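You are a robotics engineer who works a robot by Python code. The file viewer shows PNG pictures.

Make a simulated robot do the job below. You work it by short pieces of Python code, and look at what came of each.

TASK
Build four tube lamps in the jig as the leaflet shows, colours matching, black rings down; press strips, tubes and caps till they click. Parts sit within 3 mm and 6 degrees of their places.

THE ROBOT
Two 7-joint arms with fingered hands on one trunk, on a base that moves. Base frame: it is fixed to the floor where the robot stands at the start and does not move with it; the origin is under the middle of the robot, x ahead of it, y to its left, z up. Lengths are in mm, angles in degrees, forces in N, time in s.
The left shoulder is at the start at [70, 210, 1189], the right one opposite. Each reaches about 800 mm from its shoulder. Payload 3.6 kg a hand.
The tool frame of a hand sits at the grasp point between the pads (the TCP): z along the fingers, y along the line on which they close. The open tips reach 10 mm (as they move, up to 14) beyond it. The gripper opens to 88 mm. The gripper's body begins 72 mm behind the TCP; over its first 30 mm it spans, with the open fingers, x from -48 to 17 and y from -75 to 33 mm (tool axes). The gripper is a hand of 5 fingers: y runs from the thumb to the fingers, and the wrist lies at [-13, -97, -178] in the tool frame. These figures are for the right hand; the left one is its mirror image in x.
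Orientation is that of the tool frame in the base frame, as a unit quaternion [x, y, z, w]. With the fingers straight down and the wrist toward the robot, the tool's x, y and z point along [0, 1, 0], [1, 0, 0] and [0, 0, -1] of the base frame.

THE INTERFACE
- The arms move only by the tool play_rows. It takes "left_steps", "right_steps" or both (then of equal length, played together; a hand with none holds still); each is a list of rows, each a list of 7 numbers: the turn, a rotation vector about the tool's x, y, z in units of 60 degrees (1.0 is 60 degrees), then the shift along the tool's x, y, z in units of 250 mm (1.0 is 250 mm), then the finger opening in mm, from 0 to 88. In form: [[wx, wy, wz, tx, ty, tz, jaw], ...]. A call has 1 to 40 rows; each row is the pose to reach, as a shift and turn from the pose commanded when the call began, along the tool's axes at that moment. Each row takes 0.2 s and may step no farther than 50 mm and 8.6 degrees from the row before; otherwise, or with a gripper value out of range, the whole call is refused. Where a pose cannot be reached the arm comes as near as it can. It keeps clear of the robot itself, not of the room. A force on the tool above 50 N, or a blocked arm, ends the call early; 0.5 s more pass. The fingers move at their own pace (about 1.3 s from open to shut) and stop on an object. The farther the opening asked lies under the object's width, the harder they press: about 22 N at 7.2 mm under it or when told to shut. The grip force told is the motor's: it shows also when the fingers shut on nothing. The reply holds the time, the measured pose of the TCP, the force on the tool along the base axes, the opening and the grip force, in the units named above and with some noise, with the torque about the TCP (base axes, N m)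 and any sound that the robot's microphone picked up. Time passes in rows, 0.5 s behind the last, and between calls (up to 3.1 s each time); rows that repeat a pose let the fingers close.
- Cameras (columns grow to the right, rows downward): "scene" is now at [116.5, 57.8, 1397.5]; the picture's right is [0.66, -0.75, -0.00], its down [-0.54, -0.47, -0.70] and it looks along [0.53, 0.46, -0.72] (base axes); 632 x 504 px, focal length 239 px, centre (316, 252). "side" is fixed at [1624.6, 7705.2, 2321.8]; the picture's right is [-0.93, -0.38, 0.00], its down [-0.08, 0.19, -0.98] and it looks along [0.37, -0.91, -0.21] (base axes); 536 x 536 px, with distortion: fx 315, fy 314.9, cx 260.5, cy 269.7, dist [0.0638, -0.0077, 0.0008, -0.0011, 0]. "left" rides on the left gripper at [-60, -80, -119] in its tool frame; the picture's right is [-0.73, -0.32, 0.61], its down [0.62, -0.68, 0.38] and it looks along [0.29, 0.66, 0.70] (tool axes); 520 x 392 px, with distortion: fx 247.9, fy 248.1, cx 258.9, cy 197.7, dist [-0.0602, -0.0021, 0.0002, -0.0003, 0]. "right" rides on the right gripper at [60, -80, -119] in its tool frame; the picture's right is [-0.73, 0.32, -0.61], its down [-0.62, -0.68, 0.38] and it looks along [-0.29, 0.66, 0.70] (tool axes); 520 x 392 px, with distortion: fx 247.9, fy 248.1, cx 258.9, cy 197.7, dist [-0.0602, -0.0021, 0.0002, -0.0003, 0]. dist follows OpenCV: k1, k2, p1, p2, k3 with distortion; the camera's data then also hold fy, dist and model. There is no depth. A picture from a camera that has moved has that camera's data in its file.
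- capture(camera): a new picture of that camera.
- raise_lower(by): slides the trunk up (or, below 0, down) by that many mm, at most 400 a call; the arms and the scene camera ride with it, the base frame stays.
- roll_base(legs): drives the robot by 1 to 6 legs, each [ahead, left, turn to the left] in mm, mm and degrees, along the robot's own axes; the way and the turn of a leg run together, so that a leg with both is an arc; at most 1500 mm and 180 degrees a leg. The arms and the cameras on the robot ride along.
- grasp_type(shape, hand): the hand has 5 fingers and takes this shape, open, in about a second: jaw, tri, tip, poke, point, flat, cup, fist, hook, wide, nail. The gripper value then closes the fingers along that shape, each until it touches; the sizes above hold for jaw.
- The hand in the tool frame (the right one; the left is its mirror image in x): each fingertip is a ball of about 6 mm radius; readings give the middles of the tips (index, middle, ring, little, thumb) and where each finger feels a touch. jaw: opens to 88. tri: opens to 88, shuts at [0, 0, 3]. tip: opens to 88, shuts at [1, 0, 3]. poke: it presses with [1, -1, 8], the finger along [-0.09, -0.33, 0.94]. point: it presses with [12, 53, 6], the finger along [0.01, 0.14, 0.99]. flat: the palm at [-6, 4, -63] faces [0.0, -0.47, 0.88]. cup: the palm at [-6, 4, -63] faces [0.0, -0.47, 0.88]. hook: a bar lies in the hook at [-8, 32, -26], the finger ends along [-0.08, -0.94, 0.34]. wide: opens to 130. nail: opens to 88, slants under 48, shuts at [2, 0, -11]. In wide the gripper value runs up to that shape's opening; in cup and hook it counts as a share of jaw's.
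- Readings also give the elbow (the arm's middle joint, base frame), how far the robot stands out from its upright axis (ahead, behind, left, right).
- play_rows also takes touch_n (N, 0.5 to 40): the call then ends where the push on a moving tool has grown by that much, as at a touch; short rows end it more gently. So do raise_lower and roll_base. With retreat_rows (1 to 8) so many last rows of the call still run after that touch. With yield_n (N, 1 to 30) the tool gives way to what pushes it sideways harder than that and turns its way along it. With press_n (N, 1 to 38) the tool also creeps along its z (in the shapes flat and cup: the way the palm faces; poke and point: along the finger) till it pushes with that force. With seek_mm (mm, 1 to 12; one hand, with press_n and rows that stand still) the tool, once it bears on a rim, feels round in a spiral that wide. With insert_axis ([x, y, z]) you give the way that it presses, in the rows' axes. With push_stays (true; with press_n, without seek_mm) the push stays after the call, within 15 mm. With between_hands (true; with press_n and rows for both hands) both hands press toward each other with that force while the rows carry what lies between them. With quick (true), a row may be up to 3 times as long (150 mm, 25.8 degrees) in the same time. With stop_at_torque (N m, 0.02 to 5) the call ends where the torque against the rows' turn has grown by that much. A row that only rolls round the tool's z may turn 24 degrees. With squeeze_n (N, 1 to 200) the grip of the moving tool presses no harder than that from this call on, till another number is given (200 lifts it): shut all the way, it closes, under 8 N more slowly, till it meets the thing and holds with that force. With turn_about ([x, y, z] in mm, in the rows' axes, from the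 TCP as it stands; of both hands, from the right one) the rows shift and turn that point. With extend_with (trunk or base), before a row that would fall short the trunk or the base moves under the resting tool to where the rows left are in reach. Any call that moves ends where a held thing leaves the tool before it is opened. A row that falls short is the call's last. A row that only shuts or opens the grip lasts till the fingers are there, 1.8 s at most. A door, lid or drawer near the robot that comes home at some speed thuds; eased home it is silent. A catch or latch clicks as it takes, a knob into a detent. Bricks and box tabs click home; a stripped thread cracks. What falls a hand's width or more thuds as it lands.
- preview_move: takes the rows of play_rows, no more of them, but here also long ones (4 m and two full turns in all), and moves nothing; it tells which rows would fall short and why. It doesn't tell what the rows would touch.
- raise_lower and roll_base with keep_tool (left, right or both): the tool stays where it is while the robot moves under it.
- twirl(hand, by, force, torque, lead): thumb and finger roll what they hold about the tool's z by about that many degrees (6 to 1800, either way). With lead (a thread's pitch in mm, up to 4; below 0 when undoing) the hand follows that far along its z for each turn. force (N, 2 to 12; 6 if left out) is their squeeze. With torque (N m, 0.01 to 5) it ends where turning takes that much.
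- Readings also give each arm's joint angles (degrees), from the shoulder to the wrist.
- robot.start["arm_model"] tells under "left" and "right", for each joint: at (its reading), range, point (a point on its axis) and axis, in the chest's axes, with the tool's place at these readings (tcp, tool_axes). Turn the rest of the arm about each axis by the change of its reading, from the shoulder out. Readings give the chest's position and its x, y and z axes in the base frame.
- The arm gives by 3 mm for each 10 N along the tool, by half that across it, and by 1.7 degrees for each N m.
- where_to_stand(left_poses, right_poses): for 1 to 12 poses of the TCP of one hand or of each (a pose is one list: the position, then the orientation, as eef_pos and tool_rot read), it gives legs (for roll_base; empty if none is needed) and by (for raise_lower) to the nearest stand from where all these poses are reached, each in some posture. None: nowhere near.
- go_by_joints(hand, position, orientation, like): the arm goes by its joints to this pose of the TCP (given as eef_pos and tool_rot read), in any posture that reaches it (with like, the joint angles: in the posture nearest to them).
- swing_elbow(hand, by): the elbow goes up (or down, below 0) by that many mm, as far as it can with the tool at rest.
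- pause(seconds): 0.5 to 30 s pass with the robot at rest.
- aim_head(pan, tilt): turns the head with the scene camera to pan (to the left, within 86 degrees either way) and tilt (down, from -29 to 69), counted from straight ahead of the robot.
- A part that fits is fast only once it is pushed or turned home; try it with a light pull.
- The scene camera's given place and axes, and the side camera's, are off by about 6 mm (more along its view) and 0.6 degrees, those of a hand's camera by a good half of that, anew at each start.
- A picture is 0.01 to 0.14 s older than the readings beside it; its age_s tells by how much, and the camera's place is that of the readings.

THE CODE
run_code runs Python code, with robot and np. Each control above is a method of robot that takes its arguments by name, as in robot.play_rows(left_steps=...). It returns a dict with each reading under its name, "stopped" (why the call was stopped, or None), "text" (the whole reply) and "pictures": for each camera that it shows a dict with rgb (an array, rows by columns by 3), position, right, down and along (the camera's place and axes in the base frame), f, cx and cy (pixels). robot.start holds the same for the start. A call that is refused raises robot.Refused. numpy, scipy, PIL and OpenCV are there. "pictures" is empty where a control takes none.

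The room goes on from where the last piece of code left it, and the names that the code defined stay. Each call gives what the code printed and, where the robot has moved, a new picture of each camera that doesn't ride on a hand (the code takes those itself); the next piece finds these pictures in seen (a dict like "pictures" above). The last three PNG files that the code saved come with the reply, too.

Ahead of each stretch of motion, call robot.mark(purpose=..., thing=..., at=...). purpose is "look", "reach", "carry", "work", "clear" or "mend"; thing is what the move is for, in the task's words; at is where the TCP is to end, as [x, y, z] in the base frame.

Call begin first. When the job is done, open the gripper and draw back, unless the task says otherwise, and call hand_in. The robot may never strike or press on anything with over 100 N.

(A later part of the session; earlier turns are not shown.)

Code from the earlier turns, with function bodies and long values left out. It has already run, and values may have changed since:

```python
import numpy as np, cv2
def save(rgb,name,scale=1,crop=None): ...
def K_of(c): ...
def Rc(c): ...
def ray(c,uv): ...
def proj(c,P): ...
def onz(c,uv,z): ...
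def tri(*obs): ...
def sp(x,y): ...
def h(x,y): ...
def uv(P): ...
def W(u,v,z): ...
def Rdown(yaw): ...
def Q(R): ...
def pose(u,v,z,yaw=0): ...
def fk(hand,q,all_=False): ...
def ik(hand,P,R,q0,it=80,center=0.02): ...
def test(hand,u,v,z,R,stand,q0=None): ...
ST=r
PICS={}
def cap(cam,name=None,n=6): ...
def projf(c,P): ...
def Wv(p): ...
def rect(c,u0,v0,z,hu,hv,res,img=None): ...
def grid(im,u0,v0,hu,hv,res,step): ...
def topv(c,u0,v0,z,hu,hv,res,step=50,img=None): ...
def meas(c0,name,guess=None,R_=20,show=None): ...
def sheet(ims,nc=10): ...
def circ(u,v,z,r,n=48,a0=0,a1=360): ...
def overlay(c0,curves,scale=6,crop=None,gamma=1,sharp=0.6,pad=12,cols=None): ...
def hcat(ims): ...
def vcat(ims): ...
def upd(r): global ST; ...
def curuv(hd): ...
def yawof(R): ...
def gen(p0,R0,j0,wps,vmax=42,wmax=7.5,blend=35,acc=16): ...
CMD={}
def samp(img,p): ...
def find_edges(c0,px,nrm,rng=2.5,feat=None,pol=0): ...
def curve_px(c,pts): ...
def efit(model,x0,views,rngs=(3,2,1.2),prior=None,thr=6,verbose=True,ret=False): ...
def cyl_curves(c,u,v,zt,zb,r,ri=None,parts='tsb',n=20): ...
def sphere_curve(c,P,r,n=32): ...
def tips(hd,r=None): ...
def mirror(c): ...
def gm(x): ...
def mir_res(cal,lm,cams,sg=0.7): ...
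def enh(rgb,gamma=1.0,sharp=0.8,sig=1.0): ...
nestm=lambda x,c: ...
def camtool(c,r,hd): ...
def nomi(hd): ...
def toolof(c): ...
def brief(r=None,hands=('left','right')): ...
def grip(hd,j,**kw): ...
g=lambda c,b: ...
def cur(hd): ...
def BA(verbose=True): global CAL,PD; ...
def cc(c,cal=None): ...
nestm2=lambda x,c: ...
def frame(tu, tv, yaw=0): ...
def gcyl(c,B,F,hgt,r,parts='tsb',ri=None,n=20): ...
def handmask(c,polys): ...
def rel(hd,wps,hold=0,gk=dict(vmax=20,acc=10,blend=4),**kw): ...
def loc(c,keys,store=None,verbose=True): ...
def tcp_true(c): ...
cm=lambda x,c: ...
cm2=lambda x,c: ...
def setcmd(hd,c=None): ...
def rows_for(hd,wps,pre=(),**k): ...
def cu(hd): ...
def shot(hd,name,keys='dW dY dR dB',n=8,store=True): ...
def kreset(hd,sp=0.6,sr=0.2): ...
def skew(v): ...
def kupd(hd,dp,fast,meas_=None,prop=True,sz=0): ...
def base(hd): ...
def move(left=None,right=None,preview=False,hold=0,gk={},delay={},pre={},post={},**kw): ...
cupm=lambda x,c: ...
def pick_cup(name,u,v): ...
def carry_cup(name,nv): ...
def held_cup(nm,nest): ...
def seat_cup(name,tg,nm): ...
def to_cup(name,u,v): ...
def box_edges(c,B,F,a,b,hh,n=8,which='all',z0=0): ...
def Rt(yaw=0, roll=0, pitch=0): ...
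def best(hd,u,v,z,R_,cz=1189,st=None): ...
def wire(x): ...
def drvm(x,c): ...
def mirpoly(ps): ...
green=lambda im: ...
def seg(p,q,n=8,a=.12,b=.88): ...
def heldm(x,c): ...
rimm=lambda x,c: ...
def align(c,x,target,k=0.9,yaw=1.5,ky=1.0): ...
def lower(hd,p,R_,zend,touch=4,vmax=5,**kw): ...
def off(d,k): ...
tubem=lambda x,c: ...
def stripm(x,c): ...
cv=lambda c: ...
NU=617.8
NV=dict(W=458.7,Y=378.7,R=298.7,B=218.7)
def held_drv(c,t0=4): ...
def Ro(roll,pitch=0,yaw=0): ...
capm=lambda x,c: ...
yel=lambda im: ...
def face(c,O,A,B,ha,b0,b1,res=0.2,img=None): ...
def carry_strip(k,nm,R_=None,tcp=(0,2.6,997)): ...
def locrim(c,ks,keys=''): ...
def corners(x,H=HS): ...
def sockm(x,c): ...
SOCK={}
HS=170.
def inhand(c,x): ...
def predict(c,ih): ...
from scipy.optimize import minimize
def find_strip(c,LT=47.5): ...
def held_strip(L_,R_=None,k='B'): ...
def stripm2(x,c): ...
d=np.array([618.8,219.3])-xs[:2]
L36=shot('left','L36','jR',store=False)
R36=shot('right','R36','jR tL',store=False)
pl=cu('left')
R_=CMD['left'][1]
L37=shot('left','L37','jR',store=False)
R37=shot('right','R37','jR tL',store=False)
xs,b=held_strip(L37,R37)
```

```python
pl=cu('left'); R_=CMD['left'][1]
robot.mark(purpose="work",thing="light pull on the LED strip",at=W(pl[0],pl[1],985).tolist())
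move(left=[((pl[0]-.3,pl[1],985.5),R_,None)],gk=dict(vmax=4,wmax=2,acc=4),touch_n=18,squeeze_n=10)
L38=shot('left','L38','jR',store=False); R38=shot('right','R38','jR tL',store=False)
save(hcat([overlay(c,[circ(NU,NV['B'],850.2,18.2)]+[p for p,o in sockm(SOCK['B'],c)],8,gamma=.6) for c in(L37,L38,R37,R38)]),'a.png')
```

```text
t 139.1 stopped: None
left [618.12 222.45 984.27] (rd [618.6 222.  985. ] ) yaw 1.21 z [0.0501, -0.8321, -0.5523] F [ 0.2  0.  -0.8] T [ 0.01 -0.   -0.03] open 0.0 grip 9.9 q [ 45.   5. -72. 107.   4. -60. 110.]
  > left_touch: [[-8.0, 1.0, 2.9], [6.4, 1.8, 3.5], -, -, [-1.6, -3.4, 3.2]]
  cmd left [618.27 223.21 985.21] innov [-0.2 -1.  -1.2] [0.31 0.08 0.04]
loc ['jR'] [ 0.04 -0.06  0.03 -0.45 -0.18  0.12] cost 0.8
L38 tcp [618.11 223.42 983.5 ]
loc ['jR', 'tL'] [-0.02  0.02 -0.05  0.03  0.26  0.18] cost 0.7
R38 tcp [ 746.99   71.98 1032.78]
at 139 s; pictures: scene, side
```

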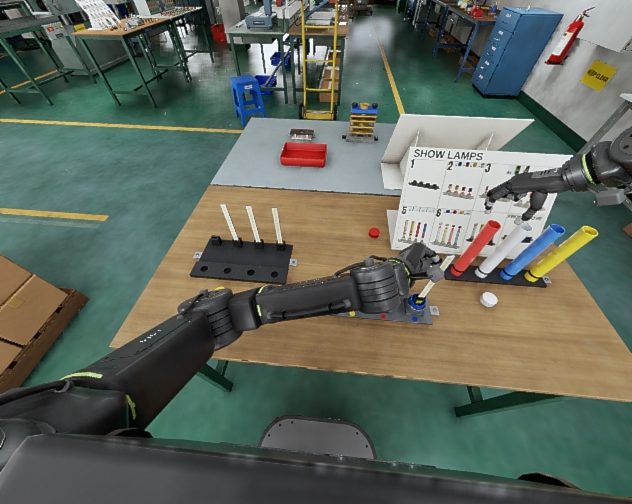

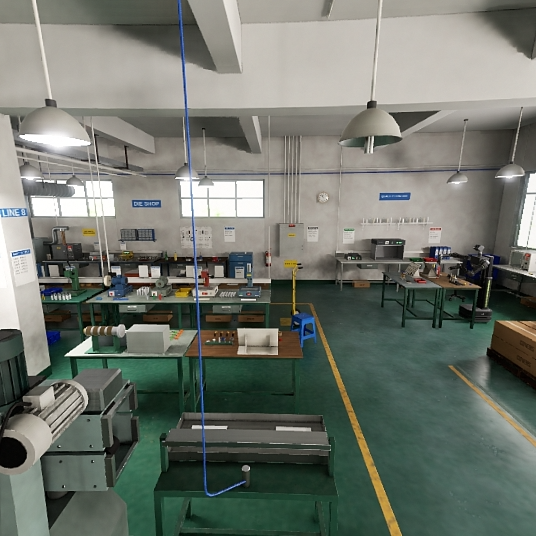

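```python
save(hcat([overlay(c,[circ(NU,NV['B'],850.2,18.2)]+[p for p,o in sockm(SOCK['B'],c)],7,gamma=.6) for c in(L37,L38,R37,R38)]),'pull.png')
```

```text
at 139 s; pictures: pull.png
```

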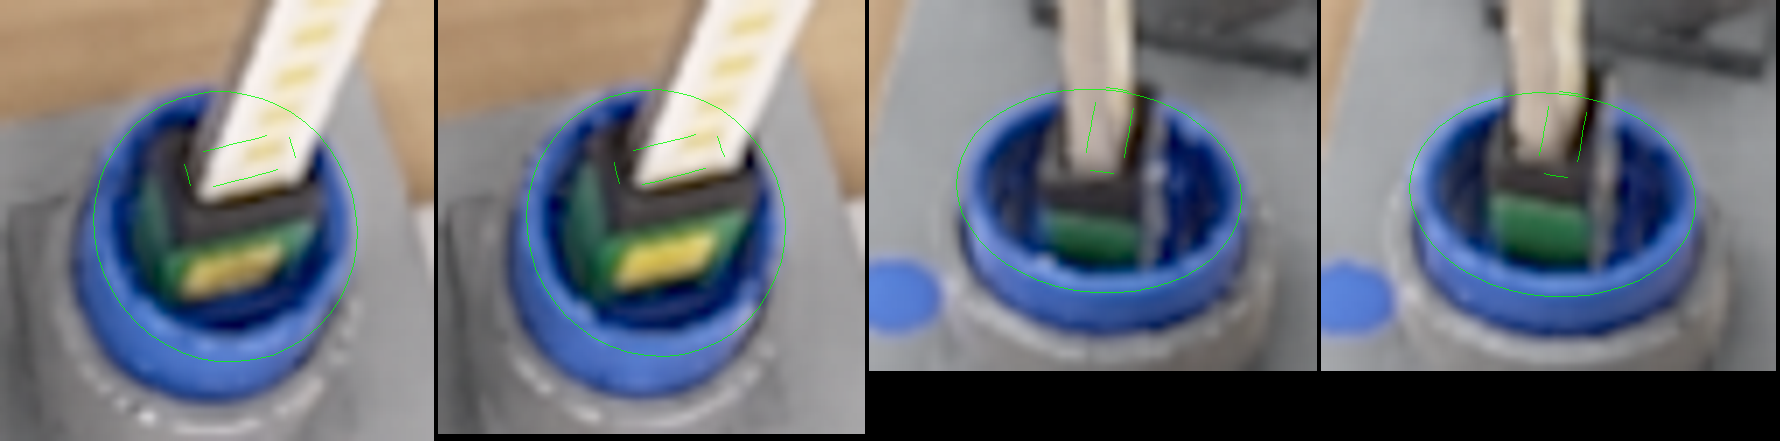

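```python
pl=cu('left'); R_=CMD['left'][1]
robot.mark(purpose="work",thing="set the strip and driver back down",at=W(pl[0],pl[1],978).tolist())
move(left=[((pl[0]+.2,pl[1],976.5),R_,None)],gk=dict(vmax=4,wmax=2,acc=4),touch_n=3)
def fetch_strip(v,zg=871):
    pl=cu('left'); R_=CMD['left'][1]; G=Ro(-60,-4)
    robot.mark(purpose="reach",thing="LED strip",at=W(787,v+2.4,zg).tolist())
    mv=dict(left=[(pl+[-2,45,22],R_,32),((740,v-60,1012),G,32),((787,v+2.4,1008),G,30),((787,v+2.4,zg+45),G,26)],pre=dict(left=[26]),gk=dict(blend=[20,40,22],acc=13))
    r=move(**mv,preview=True)
    if 'every row is in reach' not in r['text']: return False
    move(**mv)
    move(left=[((787,v+2.4,zg),G,18)],gk=dict(vmax=20,acc=10),post=dict(left=[0]),squeeze_n=10); print(ST['left_fingertips'])
    return True
if fetch_strip(744):
    L39=shot('left','L39','cR',store=False); R39=shot('right','R39','jR tL',store=False)
    save(hcat([enh(L39['rgb']),enh(R39['rgb'])[:,:200]]),'s2.png',2.2)
```

```text
t 140.5 stopped: stopped in row 3 (left hand): the force on the tool changed by as much as was asked; the commanded pose now lies on the row's line, as far along as the tool got
left [617.72 223.16 979.59] (rd [617.1 222.4 979.7] ) yaw 1.21 z [0.0501, -0.8319, -0.5526] F [0.  0.  0.9] T [-0.01  0.04  0.02] open 0.0 grip 9.8 q [ 44.   5. -72. 107.   4. -59. 110.]
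  > left_touch: [[-8.9, 1.8, 2.9], [5.7, 1.9, 1.9], -, -, [-1.1, -3.2, 2.6]]
  > stopped in row 3 (left hand): the force on the tool changed by as much as was asked; the commanded pose now lies on the row's line, as far along as the tool got
  cmd left [618.26 223.21 979.6 ] innov [-0.7 -0.1 -0. ] [0.27 0.07 0.03]
20 rows; every row is in reach
left 
t 147.1 stopped: None
left [786.25 744.93 915.01] (rd [786.7 744.7 914.8] ) yaw 3.22 z [0.0669, -0.8637, -0.4996] F [ 0.2 -0.1 -0.1] T [ 0.02  0.02 -0.04] open 26.4 grip 0.0 q [ 42.  54. -49.  64. 135. -42. -13.]
  cmd left [786.81 745.9  915.58] innov [-0.8 -1.5 -1. ] [ 0.06 -0.1  -0.25]
t 150.0 stopped: None
left [787.54 746.28 870.57] (rd [787.3 746.5 870.4] ) yaw 3.63 z [0.0715, -0.8637, -0.4989] F [ 2.8 -0.4  2.1] T [-0.02  0.01 -0.03] open 0.0 grip 9.9 q [ 41.  48. -48.  56. 138. -44. -21.]
  > left_touch: [[-6.8, -0.3, 3.7], [7.9, 1.0, 3.7], -, -, [0.4, -4.5, 1.3]]
  cmd left [787.35 746.32 870.69] innov [ 0.5 -0.1 -0.4] [-0.    0.08  0.16]
[[-7.3, 3.5, 3.6], [8.8, 4.7, 3.1], [20.8, -5.9, -51.0], [29.7, -6.5, -56.0], [0.0, -8.5, 2.1]]
loc ['cR'] [ 0.02 -0.01 -0.01 -0.02 -0.12  0.08] cost 0.1
L39 tcp [787.97 746.08 870.81]
loc ['jR', 'tL'] [-0.05 -0.01 -0.08 -0.13  0.53  0.12] cost 1.6
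R39 tcp [ 746.86   72.61 1033.24]
at 150 s; pictures: scene, side, s2.png
```

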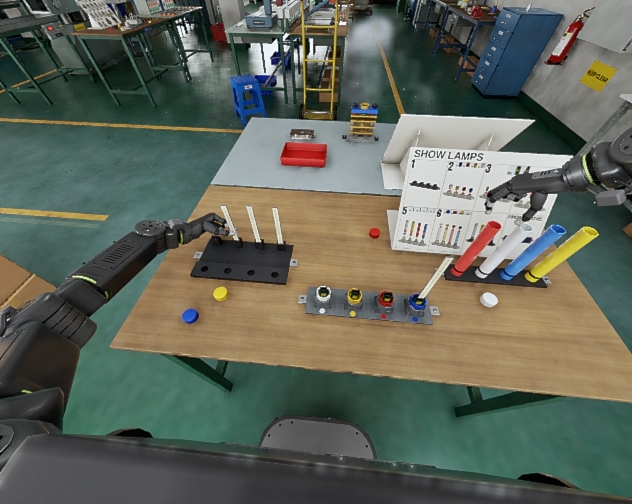

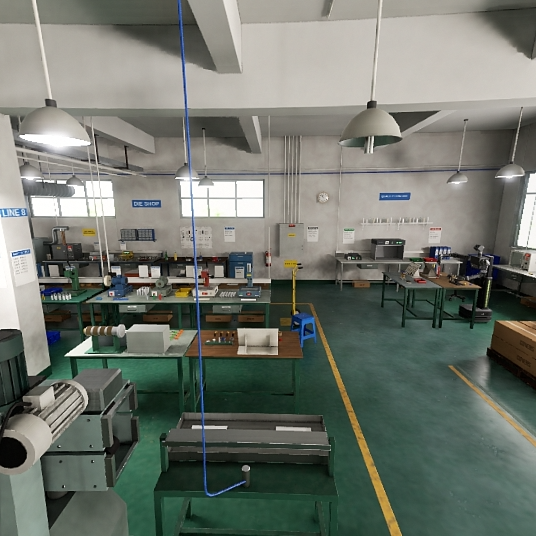

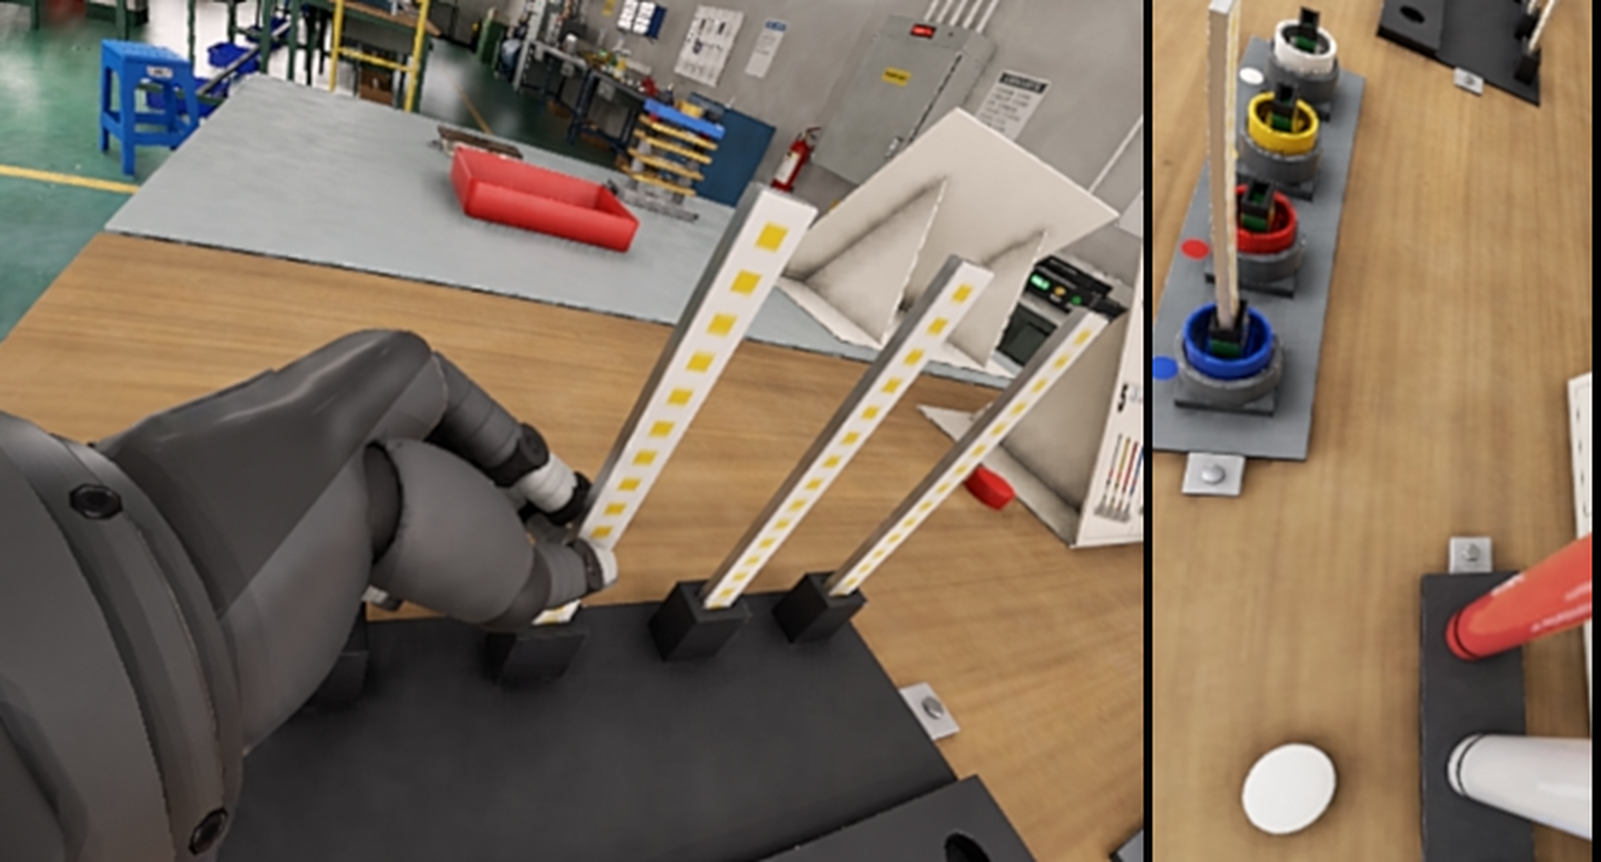

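```python
def find_strip(c,LT=103.):
    t,R_=tcp_true(c); piv=t+R_@[0,-0.5,3]; d=cc(c)
    im=c['rgb'].astype(np.float32); ye=cv2.GaussianBlur(np.clip(yel(im)-0.8*np.abs(im[...,0]-im[...,1]-25),-20,200),(0,0),1.5)
    LED=np.array([[-2,0,HS-7.5-9.6*i] for i in range(10)]); NL=np.vstack([LED+[0,0,4.8],LED+[0,5,0],LED-[0,5,0]]); ALL=np.vstack([LED,NL,[[-2,0,HS+2.1]]])
    def tox(y):
        F=frame(y[0],y[1],y[5]); return np.r_[piv+[y[2],y[3],y[4]]-F@[0,0,HS-LT],y[0],y[1],y[5]]
    def sc(y):
        x=tox(y); e=samp(ye,projf(d,Wv(ALL@frame(*x[3:6]).T+x[:3]))[None])[0]
        return -(e[:10].mean()-e[10:].mean())+(y[2]/1.0)**2+(y[3]/2)**2+(y[4]/2)**2+(y[5]/4)**2
    g=sorted((sc([a,b,0,0,z,0]),a,b,z) for a in np.arange(-14,15,2) for b in np.arange(-10,11,1.) for z in(-2.5,0,2.5))
    rs=[minimize(sc,[a,b,0,0,z,0],method='Nelder-Mead',options=dict(initial_simplex=np.array([a,b,0,0,z,0])+np.vstack([np.zeros(6),np.eye(6)*1.2]),maxfev=600,xatol=.05,fatol=.05)) for s_,a,b,z in g[:20:4]]
    return tox(min(rs,key=lambda r:r.fun).x)
def look_strip(k,n,useR=True):
    L_=shot('left','L%d'%n,'dW dY dR dB jR' ,store=False); R_=shot('right','R%d'%n,'dW dY dR jR tL',store=False)
    L_['lo']=16; L_['hi']=85; R_['hv']=40
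    return (L_,R_)+held_strip(L_,R_ if useR else None,k)
for k,vs in(('Y','R24 R39 R30'),('W','R24 R39 R20')):
    SOCK[k]=efit(sockm,[618.3,NV[k],867,1],[PICS[n] for n in vs.split()],rngs=(1.5,1),prior=[1,.5,.3,3])
if carry_strip('R','red',Ro(-60,-4),(0.3,2.6,941)):
    L40,R40,xs,a=look_strip('R',40); save(a,'s3.png'); save(enh(L40['rgb']),'s4.png',2)
```

```text
fit [618.33 380.72 867.03   3.25] sd [0.11 0.4  0.3  1.98] n 57 med px 0.20
fit [617.85 459.02 868.61   2.41] sd [0.12 0.19 0.11 1.93] n 40 med px 0.12
17 rows; every row is in reach
left 
t 155.4 stopped: None
left [618.31 301.05 939.85] (rd [618.8 300.8 941.2] ) yaw 3.34 z [0.0663, -0.8645, -0.4983] F [-0.1 -0.6  0.6] T [-0.04 -0.02 -0.01] open 0.0 grip 9.9 q [ 22.  12. -54. 114.   5. -50.  91.]
  > left_touch: [[-5.6, -1.4, 2.4], [8.4, 0.3, 2.0], -, -, [-1.8, -4.4, 2.2]]
  cmd left [618.13 301.23 940.56] innov [ 0.2 -0.2 -1.2] [-0.05  0.18 -0.13]
loc ['dR', 'dB', 'jR'] [ 0.09  0.02 -0.06  0.12 -0.74 -0.14] cost 1.9
L40 tcp [618.29 301.22 939.35]
loc ['dR', 'jR', 'tL'] [-0.02  0.02 -0.04 -0.27  0.08  0.37] cost 1.6
R40 tcp [ 747.42   71.75 1032.3 ]
fit [623.76 298.56 871.19  -6.47  -0.7   -2.43   0.45] sd [0.21 0.22 0.33 0.4  0.41 0.79 0.01] n 59 med px 0.08
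fit [624.13 298.35 870.72  -5.9   -1.36  -4.03   0.57] sd [0.07 0.15 0.13 0.18 0.18 0.45 0.08] n 90 med px 0.10
in hand [58.05  3.46 37.03] axis [-0.874, -0.072, -0.481] normal [-0.125, 0.989, 0.079]
at 155 s; pictures: scene, side, s3.png, s4.png
```

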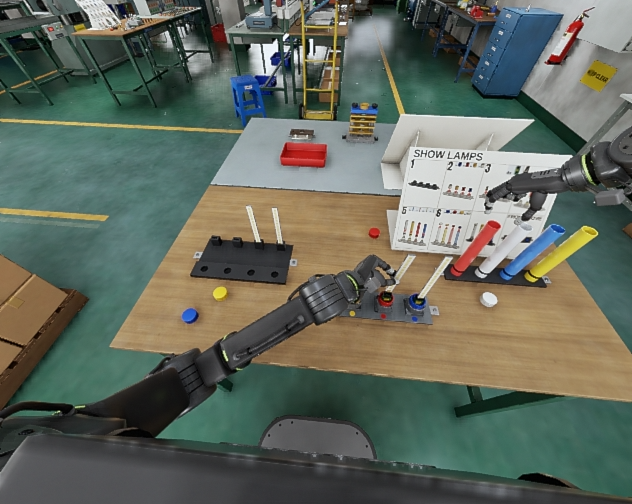

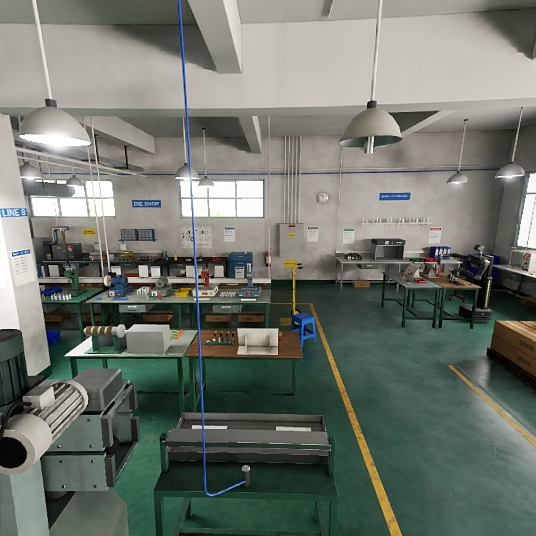

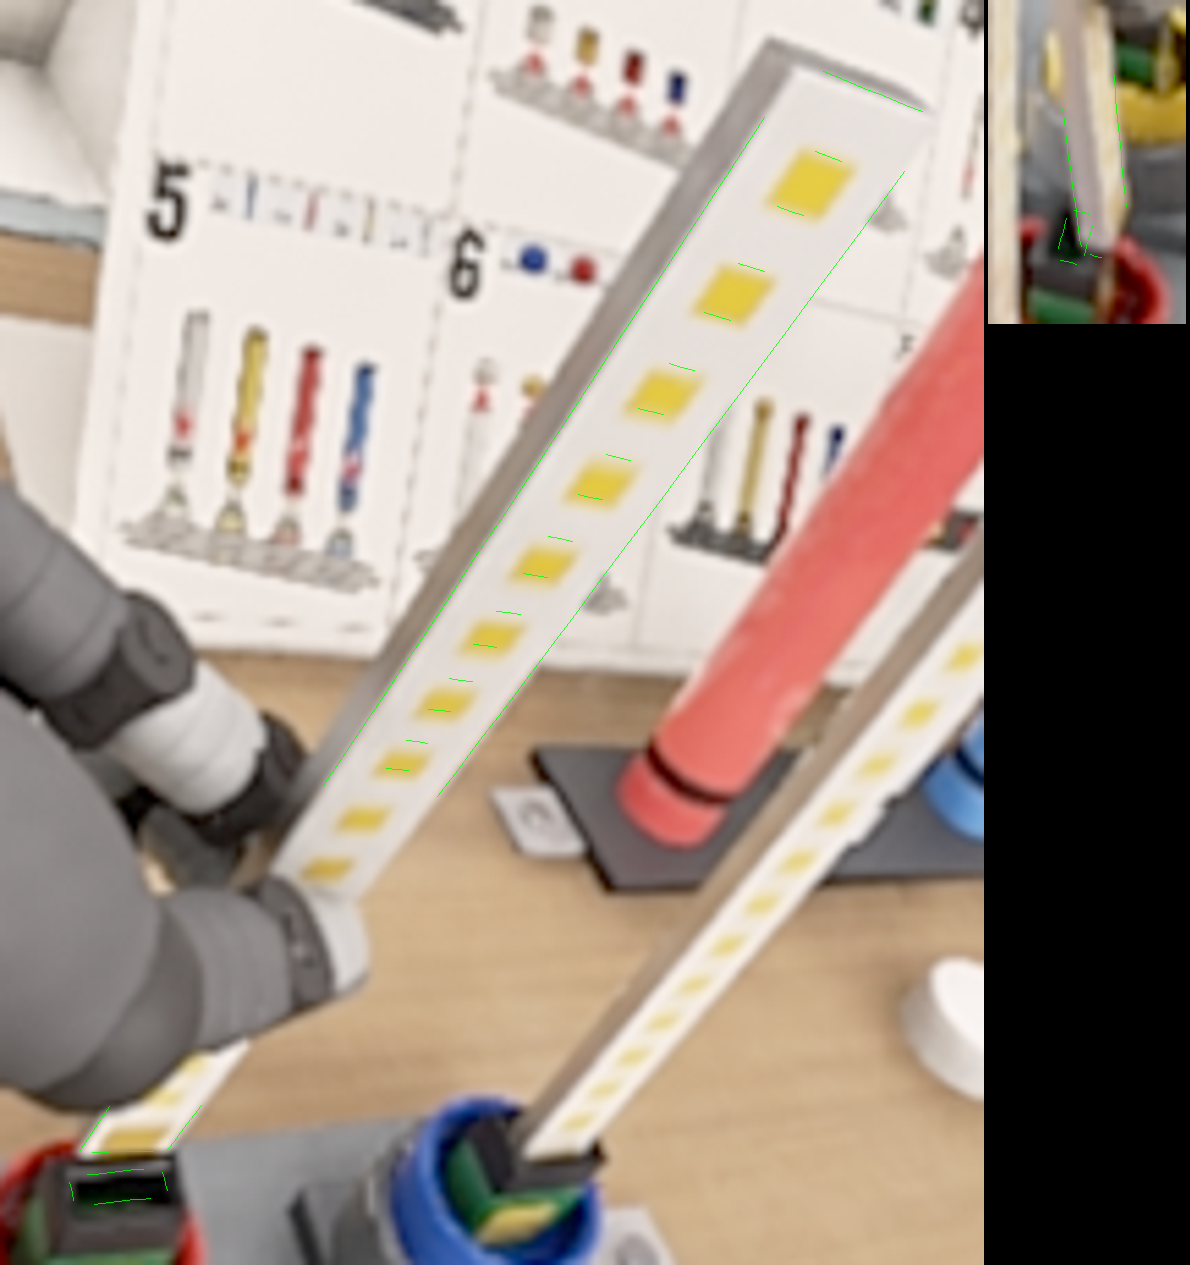

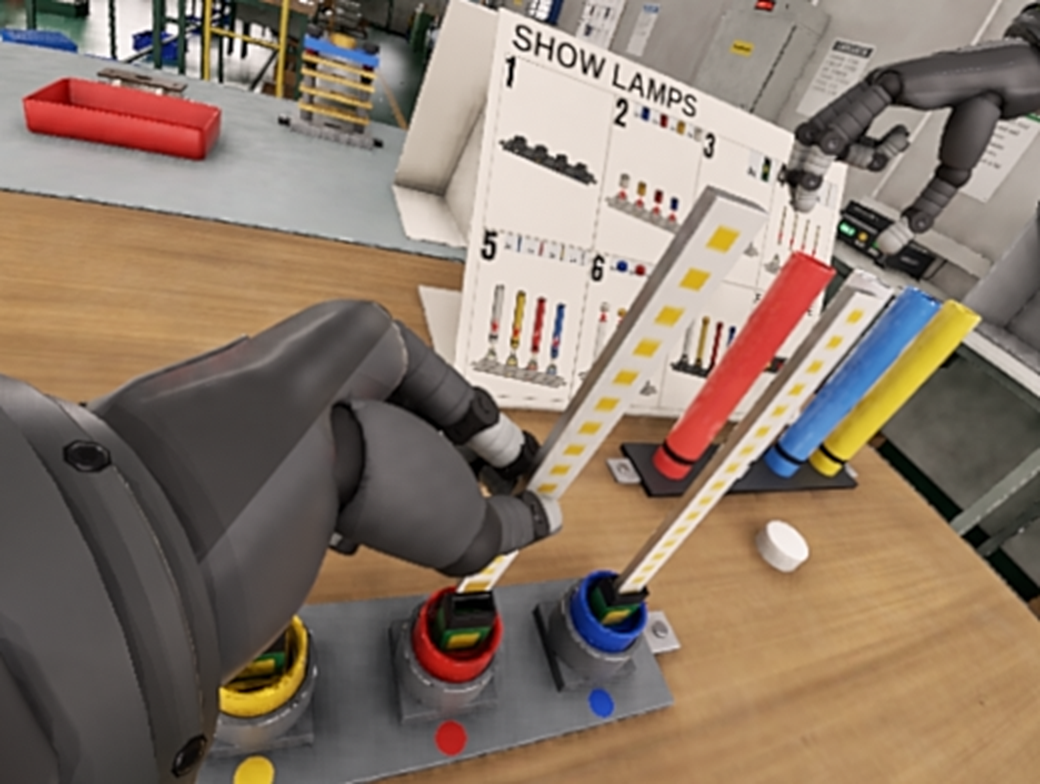

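```python
SK=dict(R=(618.7,298.7),Y=(618.3,379.0),W=(618.0,458.8))
def hover_strip(L_,xs,k,yaw):
    p,R_=align(L_,xs,(*SK[k],870.3),k=0.85,yaw=yaw,ky=0.8)
    robot.mark(purpose="carry",thing="LED strip over its slot",at=W(*p).tolist())
    move(left=[(p,R_,None)],gk=dict(vmax=5,wmax=2.5,acc=4))
hover_strip(L40,xs,'R',0.3)
L41,R41,xs,a=look_strip('R',41); save(a[-500:],'s3.png')
```

```text
t 156.8 stopped: None
left [617.99 303.68 940.35] (rd [618.6 303.5 940.8] ) yaw 7.08 z [0.0821, -0.8703, -0.4856] F [ 0.5  0.3 -0.1] T [0.01 0.01 0.  ] open 0.0 grip 9.9 q [ 20.  10. -52. 115.   5. -55.  94.]
  > left_touch: [[-5.9, -0.5, 2.7], [7.5, 1.1, 1.7], -, -, [-1.0, -4.3, 1.8]]
  cmd left [618.17 303.46 939.95] innov [-0.5  0.7  1.2] [ 0.16 -0.18  0.2 ]
loc ['dY', 'dR', 'dB', 'jR'] [ 0.11 -0.03  0.04 -0.29 -0.56  0.78] cost 2.1
L41 tcp [618.58 304.04 939.83]
loc ['dR', 'jR', 'tL'] [ 0.   -0.   -0.06 -0.25  0.08  0.3 ] cost 1.2
R41 tcp [ 747.37   71.79 1032.37]
fit [617.11 300.59 871.35  -0.08  -0.31   0.15   0.45] sd [0.17 0.19 0.28 0.42 0.37 0.79 0.01] n 62 med px 0.09
fit [617.41 300.34 870.98   0.47  -0.79  -1.21   0.45] sd [0.08 0.12 0.11 0.19 0.16 0.42 0.07] n 97 med px 0.11
in hand [58.42  1.94 36.59] axis [-0.88, -0.045, -0.473] normal [-0.108, 0.989, 0.106]
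at 157 s; pictures: scene, side, s3.png
```

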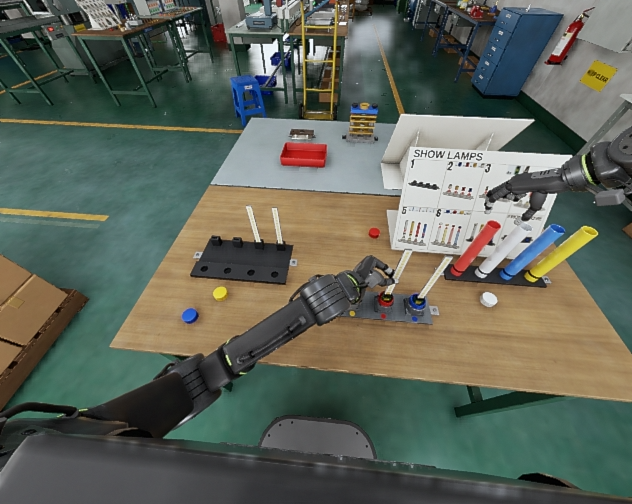

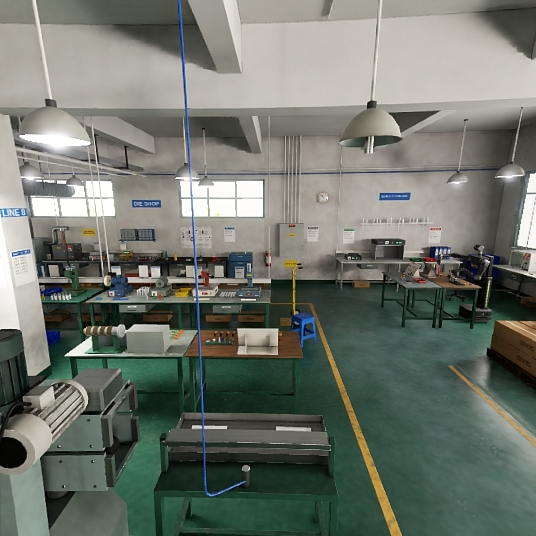

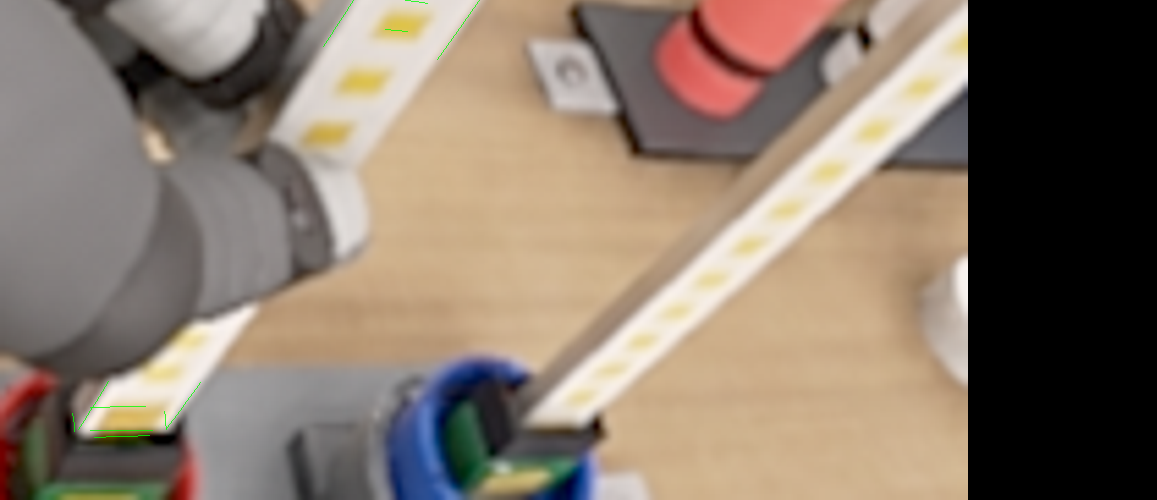

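```python
def insert_strip(xs,k,nm):
    pl=cu('left'); R_=CMD['left'][1]; d=0.9*(np.array(SK[k])-xs[:2]); dz=863.3-xs[2]
    robot.mark(purpose="carry",thing="LED strip into the %s lamp's driver"%nm,at=W(*(pl+[*d,dz])).tolist())
    r=move(left=[(pl+[*d,-1],R_,None),(pl+[*d,dz],R_,None)],gk=dict(vmax=4,wmax=2,acc=4,blend=.5),touch_n=2.5)
    if r['stopped'] or uv(r['left_wrist_force'])[2]>1.8: return False
    pl=cu('left'); s=-0.5*np.radians(xs[3:5])*66+[-.3,0]
    robot.mark(purpose="work",thing="press the LED strip into the %s lamp's driver"%nm,at=W(*(pl+[*s,-8])).tolist())
    r=move(left=[(pl+[*s,-2],R_,None),(pl+[*s,-13],R_,None)],gk=dict(vmax=2.5,wmax=2,acc=2.5,blend=.5),touch_n=13,squeeze_n=15)
    return 'snap' in r['text']
ok=insert_strip(xs,'R','red'); print(ok)
L42=shot('left','L42','dR dB jR',store=False); R42=shot('right','R42','dR jR tL',store=False)
save(hcat([enh(L42['rgb']),enh(R42['rgb'])[:,:200]]),'s2.png',2.2)
```

```text
t 157.9 stopped: None
left [619.55 302.53 931.34] (rd [619.3 302.5 931.6] ) yaw 7.08 z [0.0825, -0.8701, -0.4859] F [ 0.9  0.4 -0.5] T [-0.01  0.01  0.  ] open 0.0 grip 9.7 q [ 19.  10. -53. 114.   4. -53.  94.]
  > left_touch: [[-5.8, 0.8, 4.0], [8.8, 0.9, 1.7], -, -, [0.4, -4.8, 2.1]]
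  cmd left [619.43 302.2  931.86] innov [ 0.2  0.6 -0.9] [ 0.13 -0.15  0.11]
t 159.6 stopped: None
left [618.51 303.06 923.24] (rd [618.7 301.9 922.9] ) yaw 7.05 z [0.0839, -0.8728, -0.4809] F [-1.  -0.8 10.9] T [-0.01  0.03 -0.04] open 0.0 grip 14.6 q [ 18.  11. -53. 113.   4. -51.  94.]
  > left_touch: [[-7.5, -1.3, 3.0], [7.6, 0.6, 1.5], -, -, [-1.5, -5.3, 1.7]]
  > heard: snap
  cmd left [618.77 302.78 920.25] innov [-0.4  0.4  4.4] [-0.18 -0.33  0.11]
True
loc ['dR', 'dB', 'jR'] [ 0.07 -0.05 -0.   -0.   -0.24  0.79] cost 2.1
L42 tcp [619.2  304.05 923.31]
loc ['dR', 'jR', 'tL'] [ 0.04 -0.04 -0.02 -0.36 -0.09  0.15] cost 1.8
R42 tcp [ 746.37   72.11 1033.21]
at 160 s; pictures: scene, side, s2.png
```

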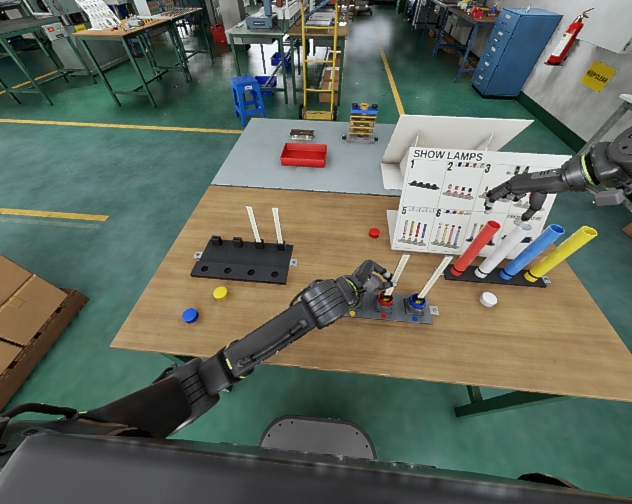

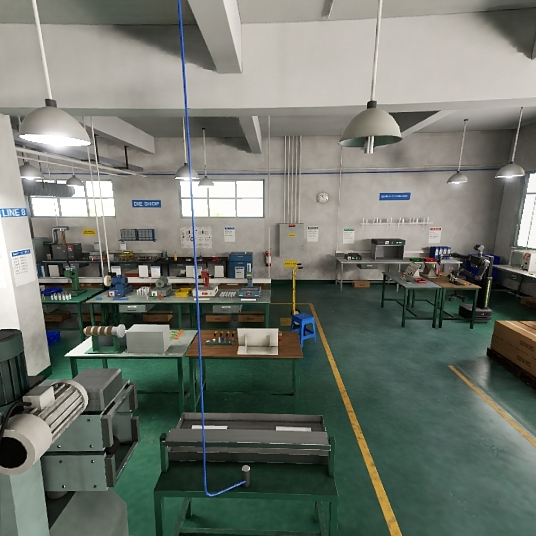

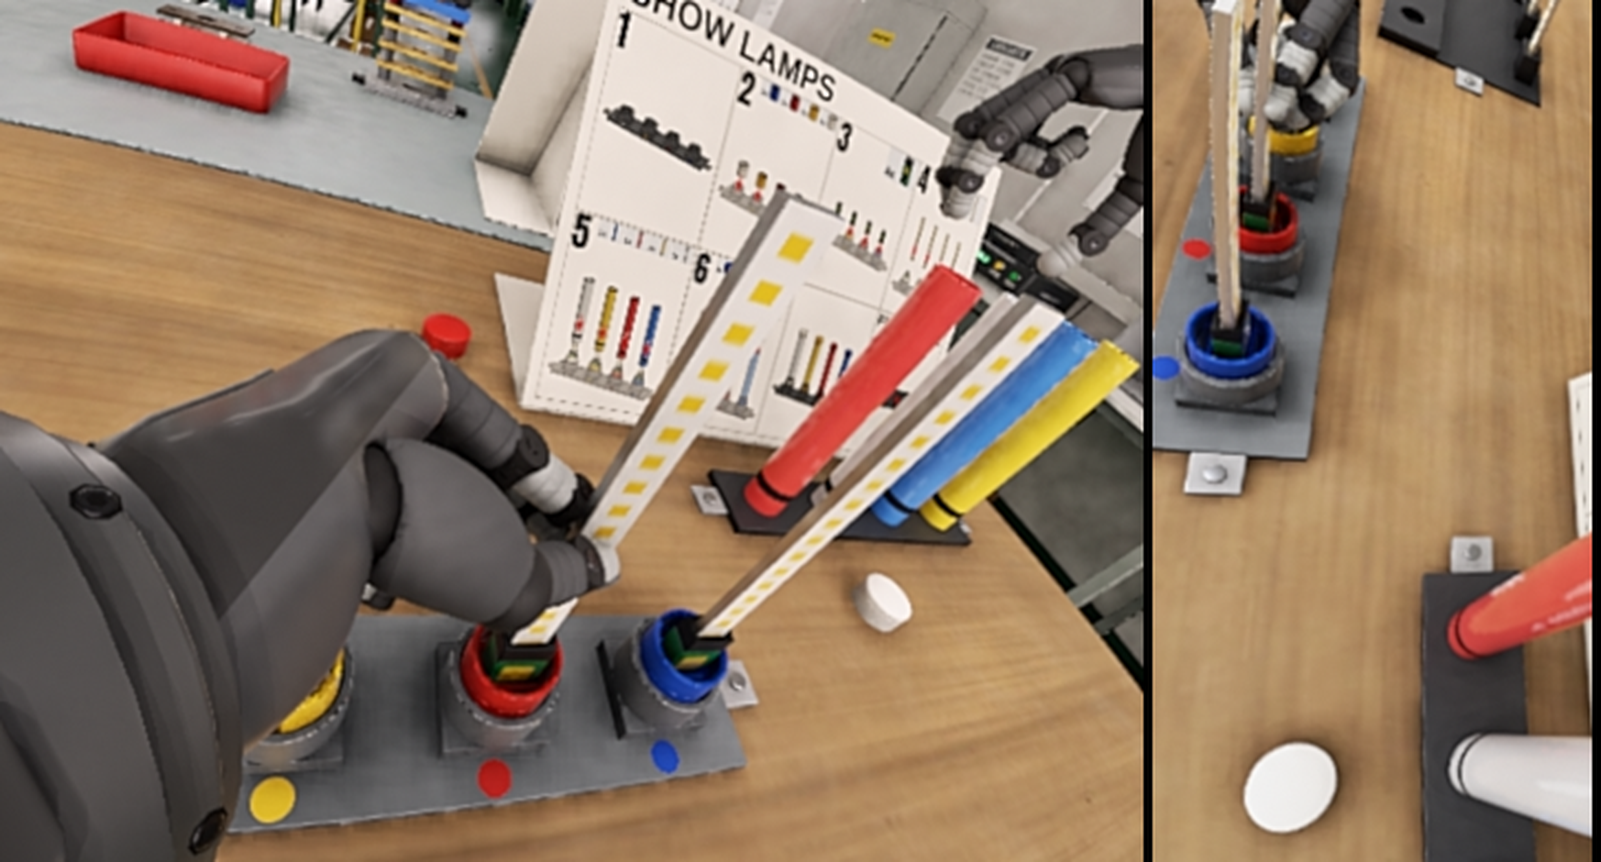

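```python
CMD['left'][0][2]-=1.4
_kupd=kupd
def kupd(hd,dp,fast,meas_=None,prop=True,sz=0):
    F=np.array(ST[hd+'_wrist_force'])
    if np.linalg.norm(F)>3.5 and meas_ is None:
        pm,Rm=cur(hd); return _kupd(hd,dp,True,(pm-0.32*F,Rm),prop,sz)
    return _kupd(hd,dp,fast,meas_,prop,sz)
if fetch_strip(674) and ST['left_grip_force']>6 and ST['left_touch'][0] and ST['left_touch'][1]:
    if carry_strip('Y','yellow',Ro(-60,-4),(0.0,2.6,941)):
        L43,R43,xs,a=look_strip('Y',43); save(a,'s3.png')
```

```text
16 rows; every row is in reach
left 
t 166.2 stopped: None
left [788.29 674.87 915.26] (rd [789.2 675.2 915.4] ) yaw 3.35 z [0.0653, -0.8644, -0.4985] F [0.2 0.  0.5] T [0.04 0.01 0.  ] open 25.3 grip 0.1 q [ 33.  45. -33.  75. 108. -40.   7.]
  cmd left [787.47 675.96 915.7 ] innov [ 1.3 -1.5 -0.7] [-0.05  0.31 -0.12]
t 169.0 stopped: None
left [787.65 676.33 871.13] (rd [787.9 676.6 871.1] ) yaw 3.36 z [0.0651, -0.8645, -0.4984] F [ 0.5  0.2 -0.5] T [-0.    0.05 -0.03] open 0.2 grip 10.2 q [ 31.  40. -30.  68. 110. -41.  -3.]
  > left_touch: [[-7.6, -0.1, 4.1], [6.9, 0.8, 2.7], -, -, [0.0, -4.9, 2.1]]
  cmd left [787.38 676.33 871.05] innov [ 0.6 -0.1  0.1] [-0.05  0.35 -0.11]
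[[-8.8, 3.9, 4.7], [7.2, 4.4, 3.3], [20.3, -5.5, -51.3], [30.2, -6.3, -56.1], [0.5, -8.0, 2.4]]
14 rows; every row is in reach
left 
t 173.1 stopped: None
left [618.09 381.74 939.8 ] (rd [618.  381.7 939.7] ) yaw 3.42 z [0.07, -0.8628, -0.5007] F [-0.2 -0.3  0.8] T [-0.02  0.01  0.02] open 0.2 grip 10.2 q [ 14.  23. -44. 123.  17. -48.  81.]
  > left_touch: [[-8.9, 0.0, 2.7], [6.8, 0.5, 3.6], -, -, [-0.4, -3.7, 3.7]]
  cmd left [617.84 381.39 940.55] innov [ 0.3  0.4 -1.2] [ 0.14 -0.09 -0.04]
loc ['dY', 'dR', 'dB'] [-0.01 -0.12 -0.04 -0.17  0.39  0.08] cost 1.7
L43 tcp [618.08 382.11 939.4 ]
loc ['dW', 'dR', 'jR', 'tL'] [-0.13 -0.03  0.05 -0.48  0.08 -0.23] cost 6.8
R43 tcp [ 746.6    71.68 1032.61]
fit [619.36 379.95 871.71  -2.17  -1.57  -4.3    0.45] sd [0.13 0.16 0.2  0.44 0.4  0.89 0.01] n 63 med px 0.10
fit [619.57 379.74 871.44  -1.58  -2.1   -5.49   0.43] sd [0.08 0.13 0.1  0.21 0.19 0.46 0.08] n 99 med px 0.15
in hand [57.58 -1.09 36.21] axis [-0.882, 0.006, -0.471] normal [-0.069, 0.988, 0.142]
at 173 s; pictures: scene, side, s3.png
```

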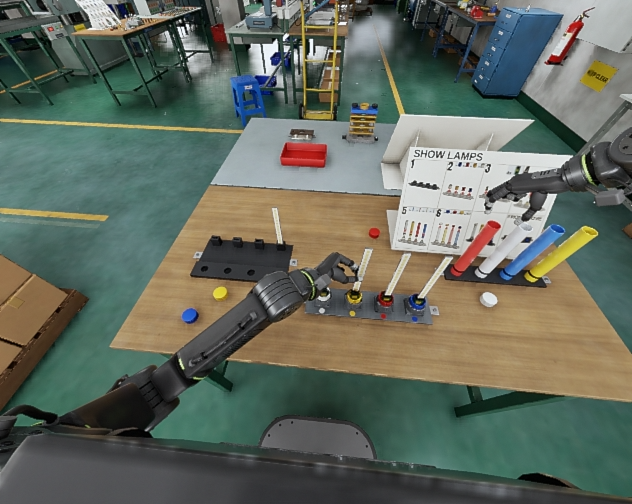

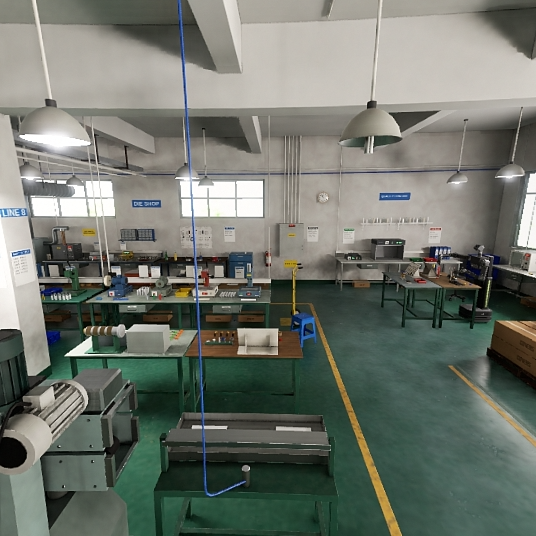

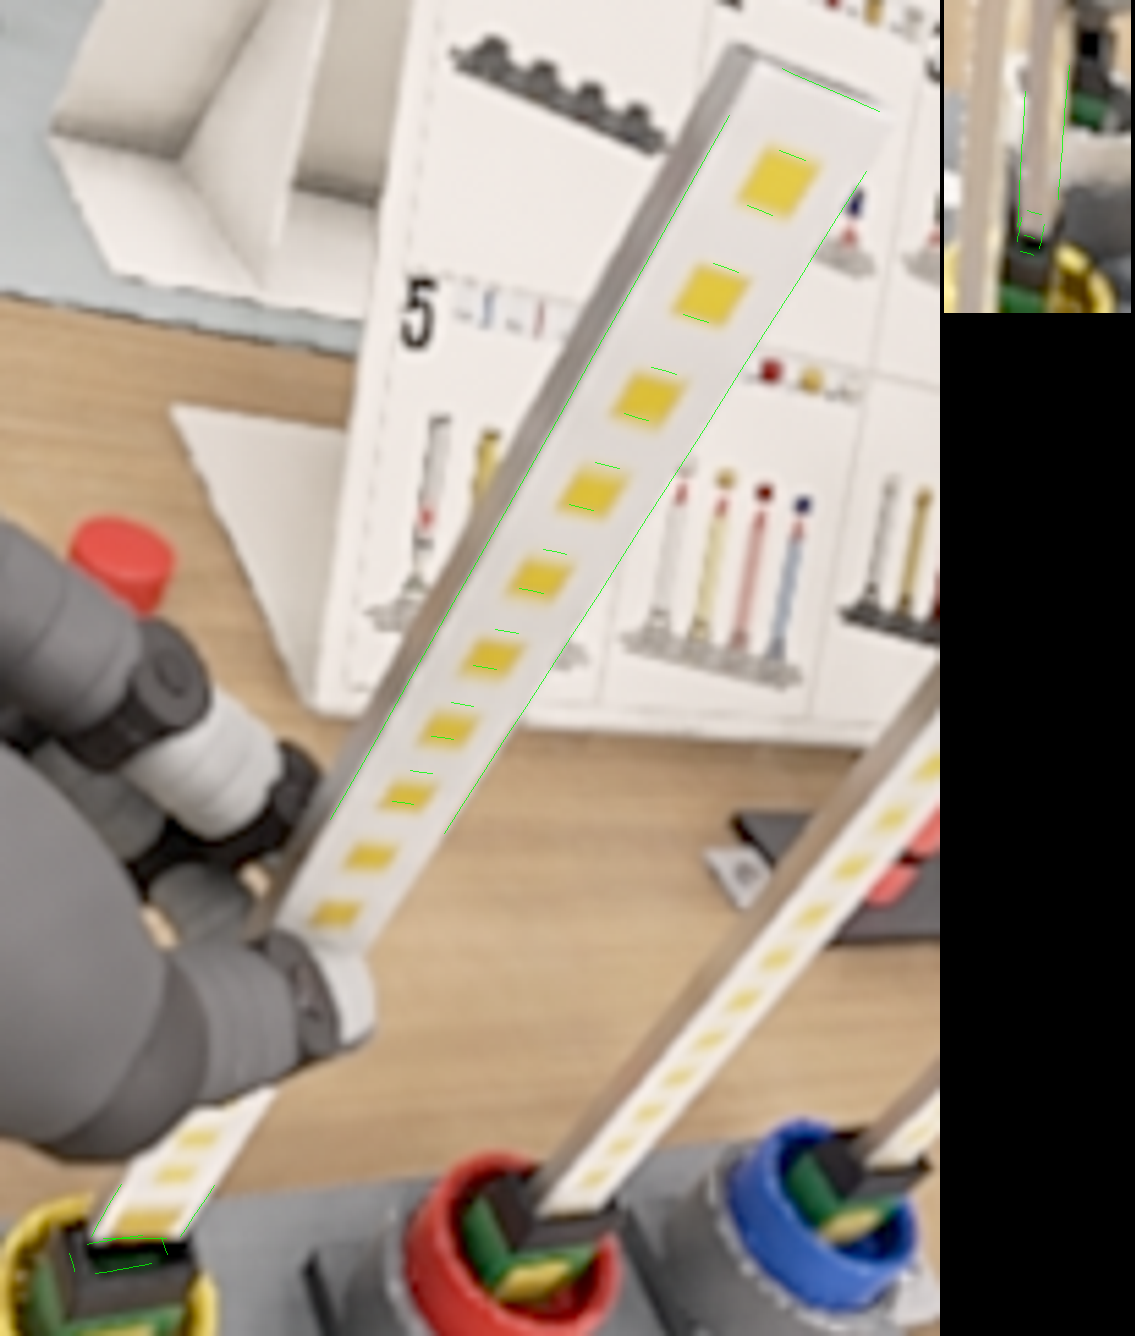

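```python
SK['Y']=(618.3,378.8); SOCK['Y'][1]=378.8
hover_strip(L43,xs,'Y',2.0)
L44,R44,xs,a=look_strip('Y',44); save(a[-500:],'s3.png')
if np.linalg.norm(xs[:2]-SK['Y'])<3 and np.abs(xs[3:5]).max()<2.5 and abs(xs[5]-1.5)<3.5:
    ok=insert_strip(xs,'Y','yellow'); print(ok)
    L45=shot('left','L45','dY dR dB',store=False); R45=shot('right','R45','dR jR tL',store=False)
    save(hcat([enh(L45['rgb']),enh(R45['rgb'])[:,:200]]),'s2.png',2.2)
```

```text
t 174.5 stopped: None
left [618.2  383.58 937.54] (rd [617.8 382.8 937.4] ) yaw 9.68 z [0.1536, -0.8657, -0.4765] F [-1.3  0.   0.1] T [ 0.    0.01 -0.02] open 0.4 grip 10.2 q [ 10.  19. -41. 124.   9. -50.  85.]
  > left_touch: [[-6.9, 1.0, 3.1], [8.4, 0.5, 2.9], -, -, [-0.9, -4.1, 3.1]]
  cmd left [618.04 383.31 937.76] innov [ 0.4  0.6 -0.6] [ 0.11 -0.07  0.12]
loc ['dW', 'dY', 'dR', 'dB', 'jR'] [-0.04 -0.05 -0.04  0.54  0.38 -0.23] cost 24.1
L44 tcp [618.05 384.02 937.6 ]
loc ['dW', 'dR', 'jR', 'tL'] [-0.13 -0.03  0.05 -0.5   0.14 -0.2 ] cost 6.4
R44 tcp [ 746.63   71.74 1032.55]
fit [615.56 380.08 869.52   1.42   0.24   2.09   0.45] sd [0.14 0.16 0.17 0.55 0.36 0.85 0.01] n 60 med px 0.12
fit [615.25 380.35 869.93   0.31   0.94   3.25   0.96] sd [0.09 0.13 0.12 0.32 0.21 0.67 0.13] n 87 med px 0.16
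in hand [57.93 -4.17 35.04] axis [-0.871, 0.02, -0.491] normal [-0.038, 0.993, 0.107]
at 174 s; pictures: scene, side, s3.png
```

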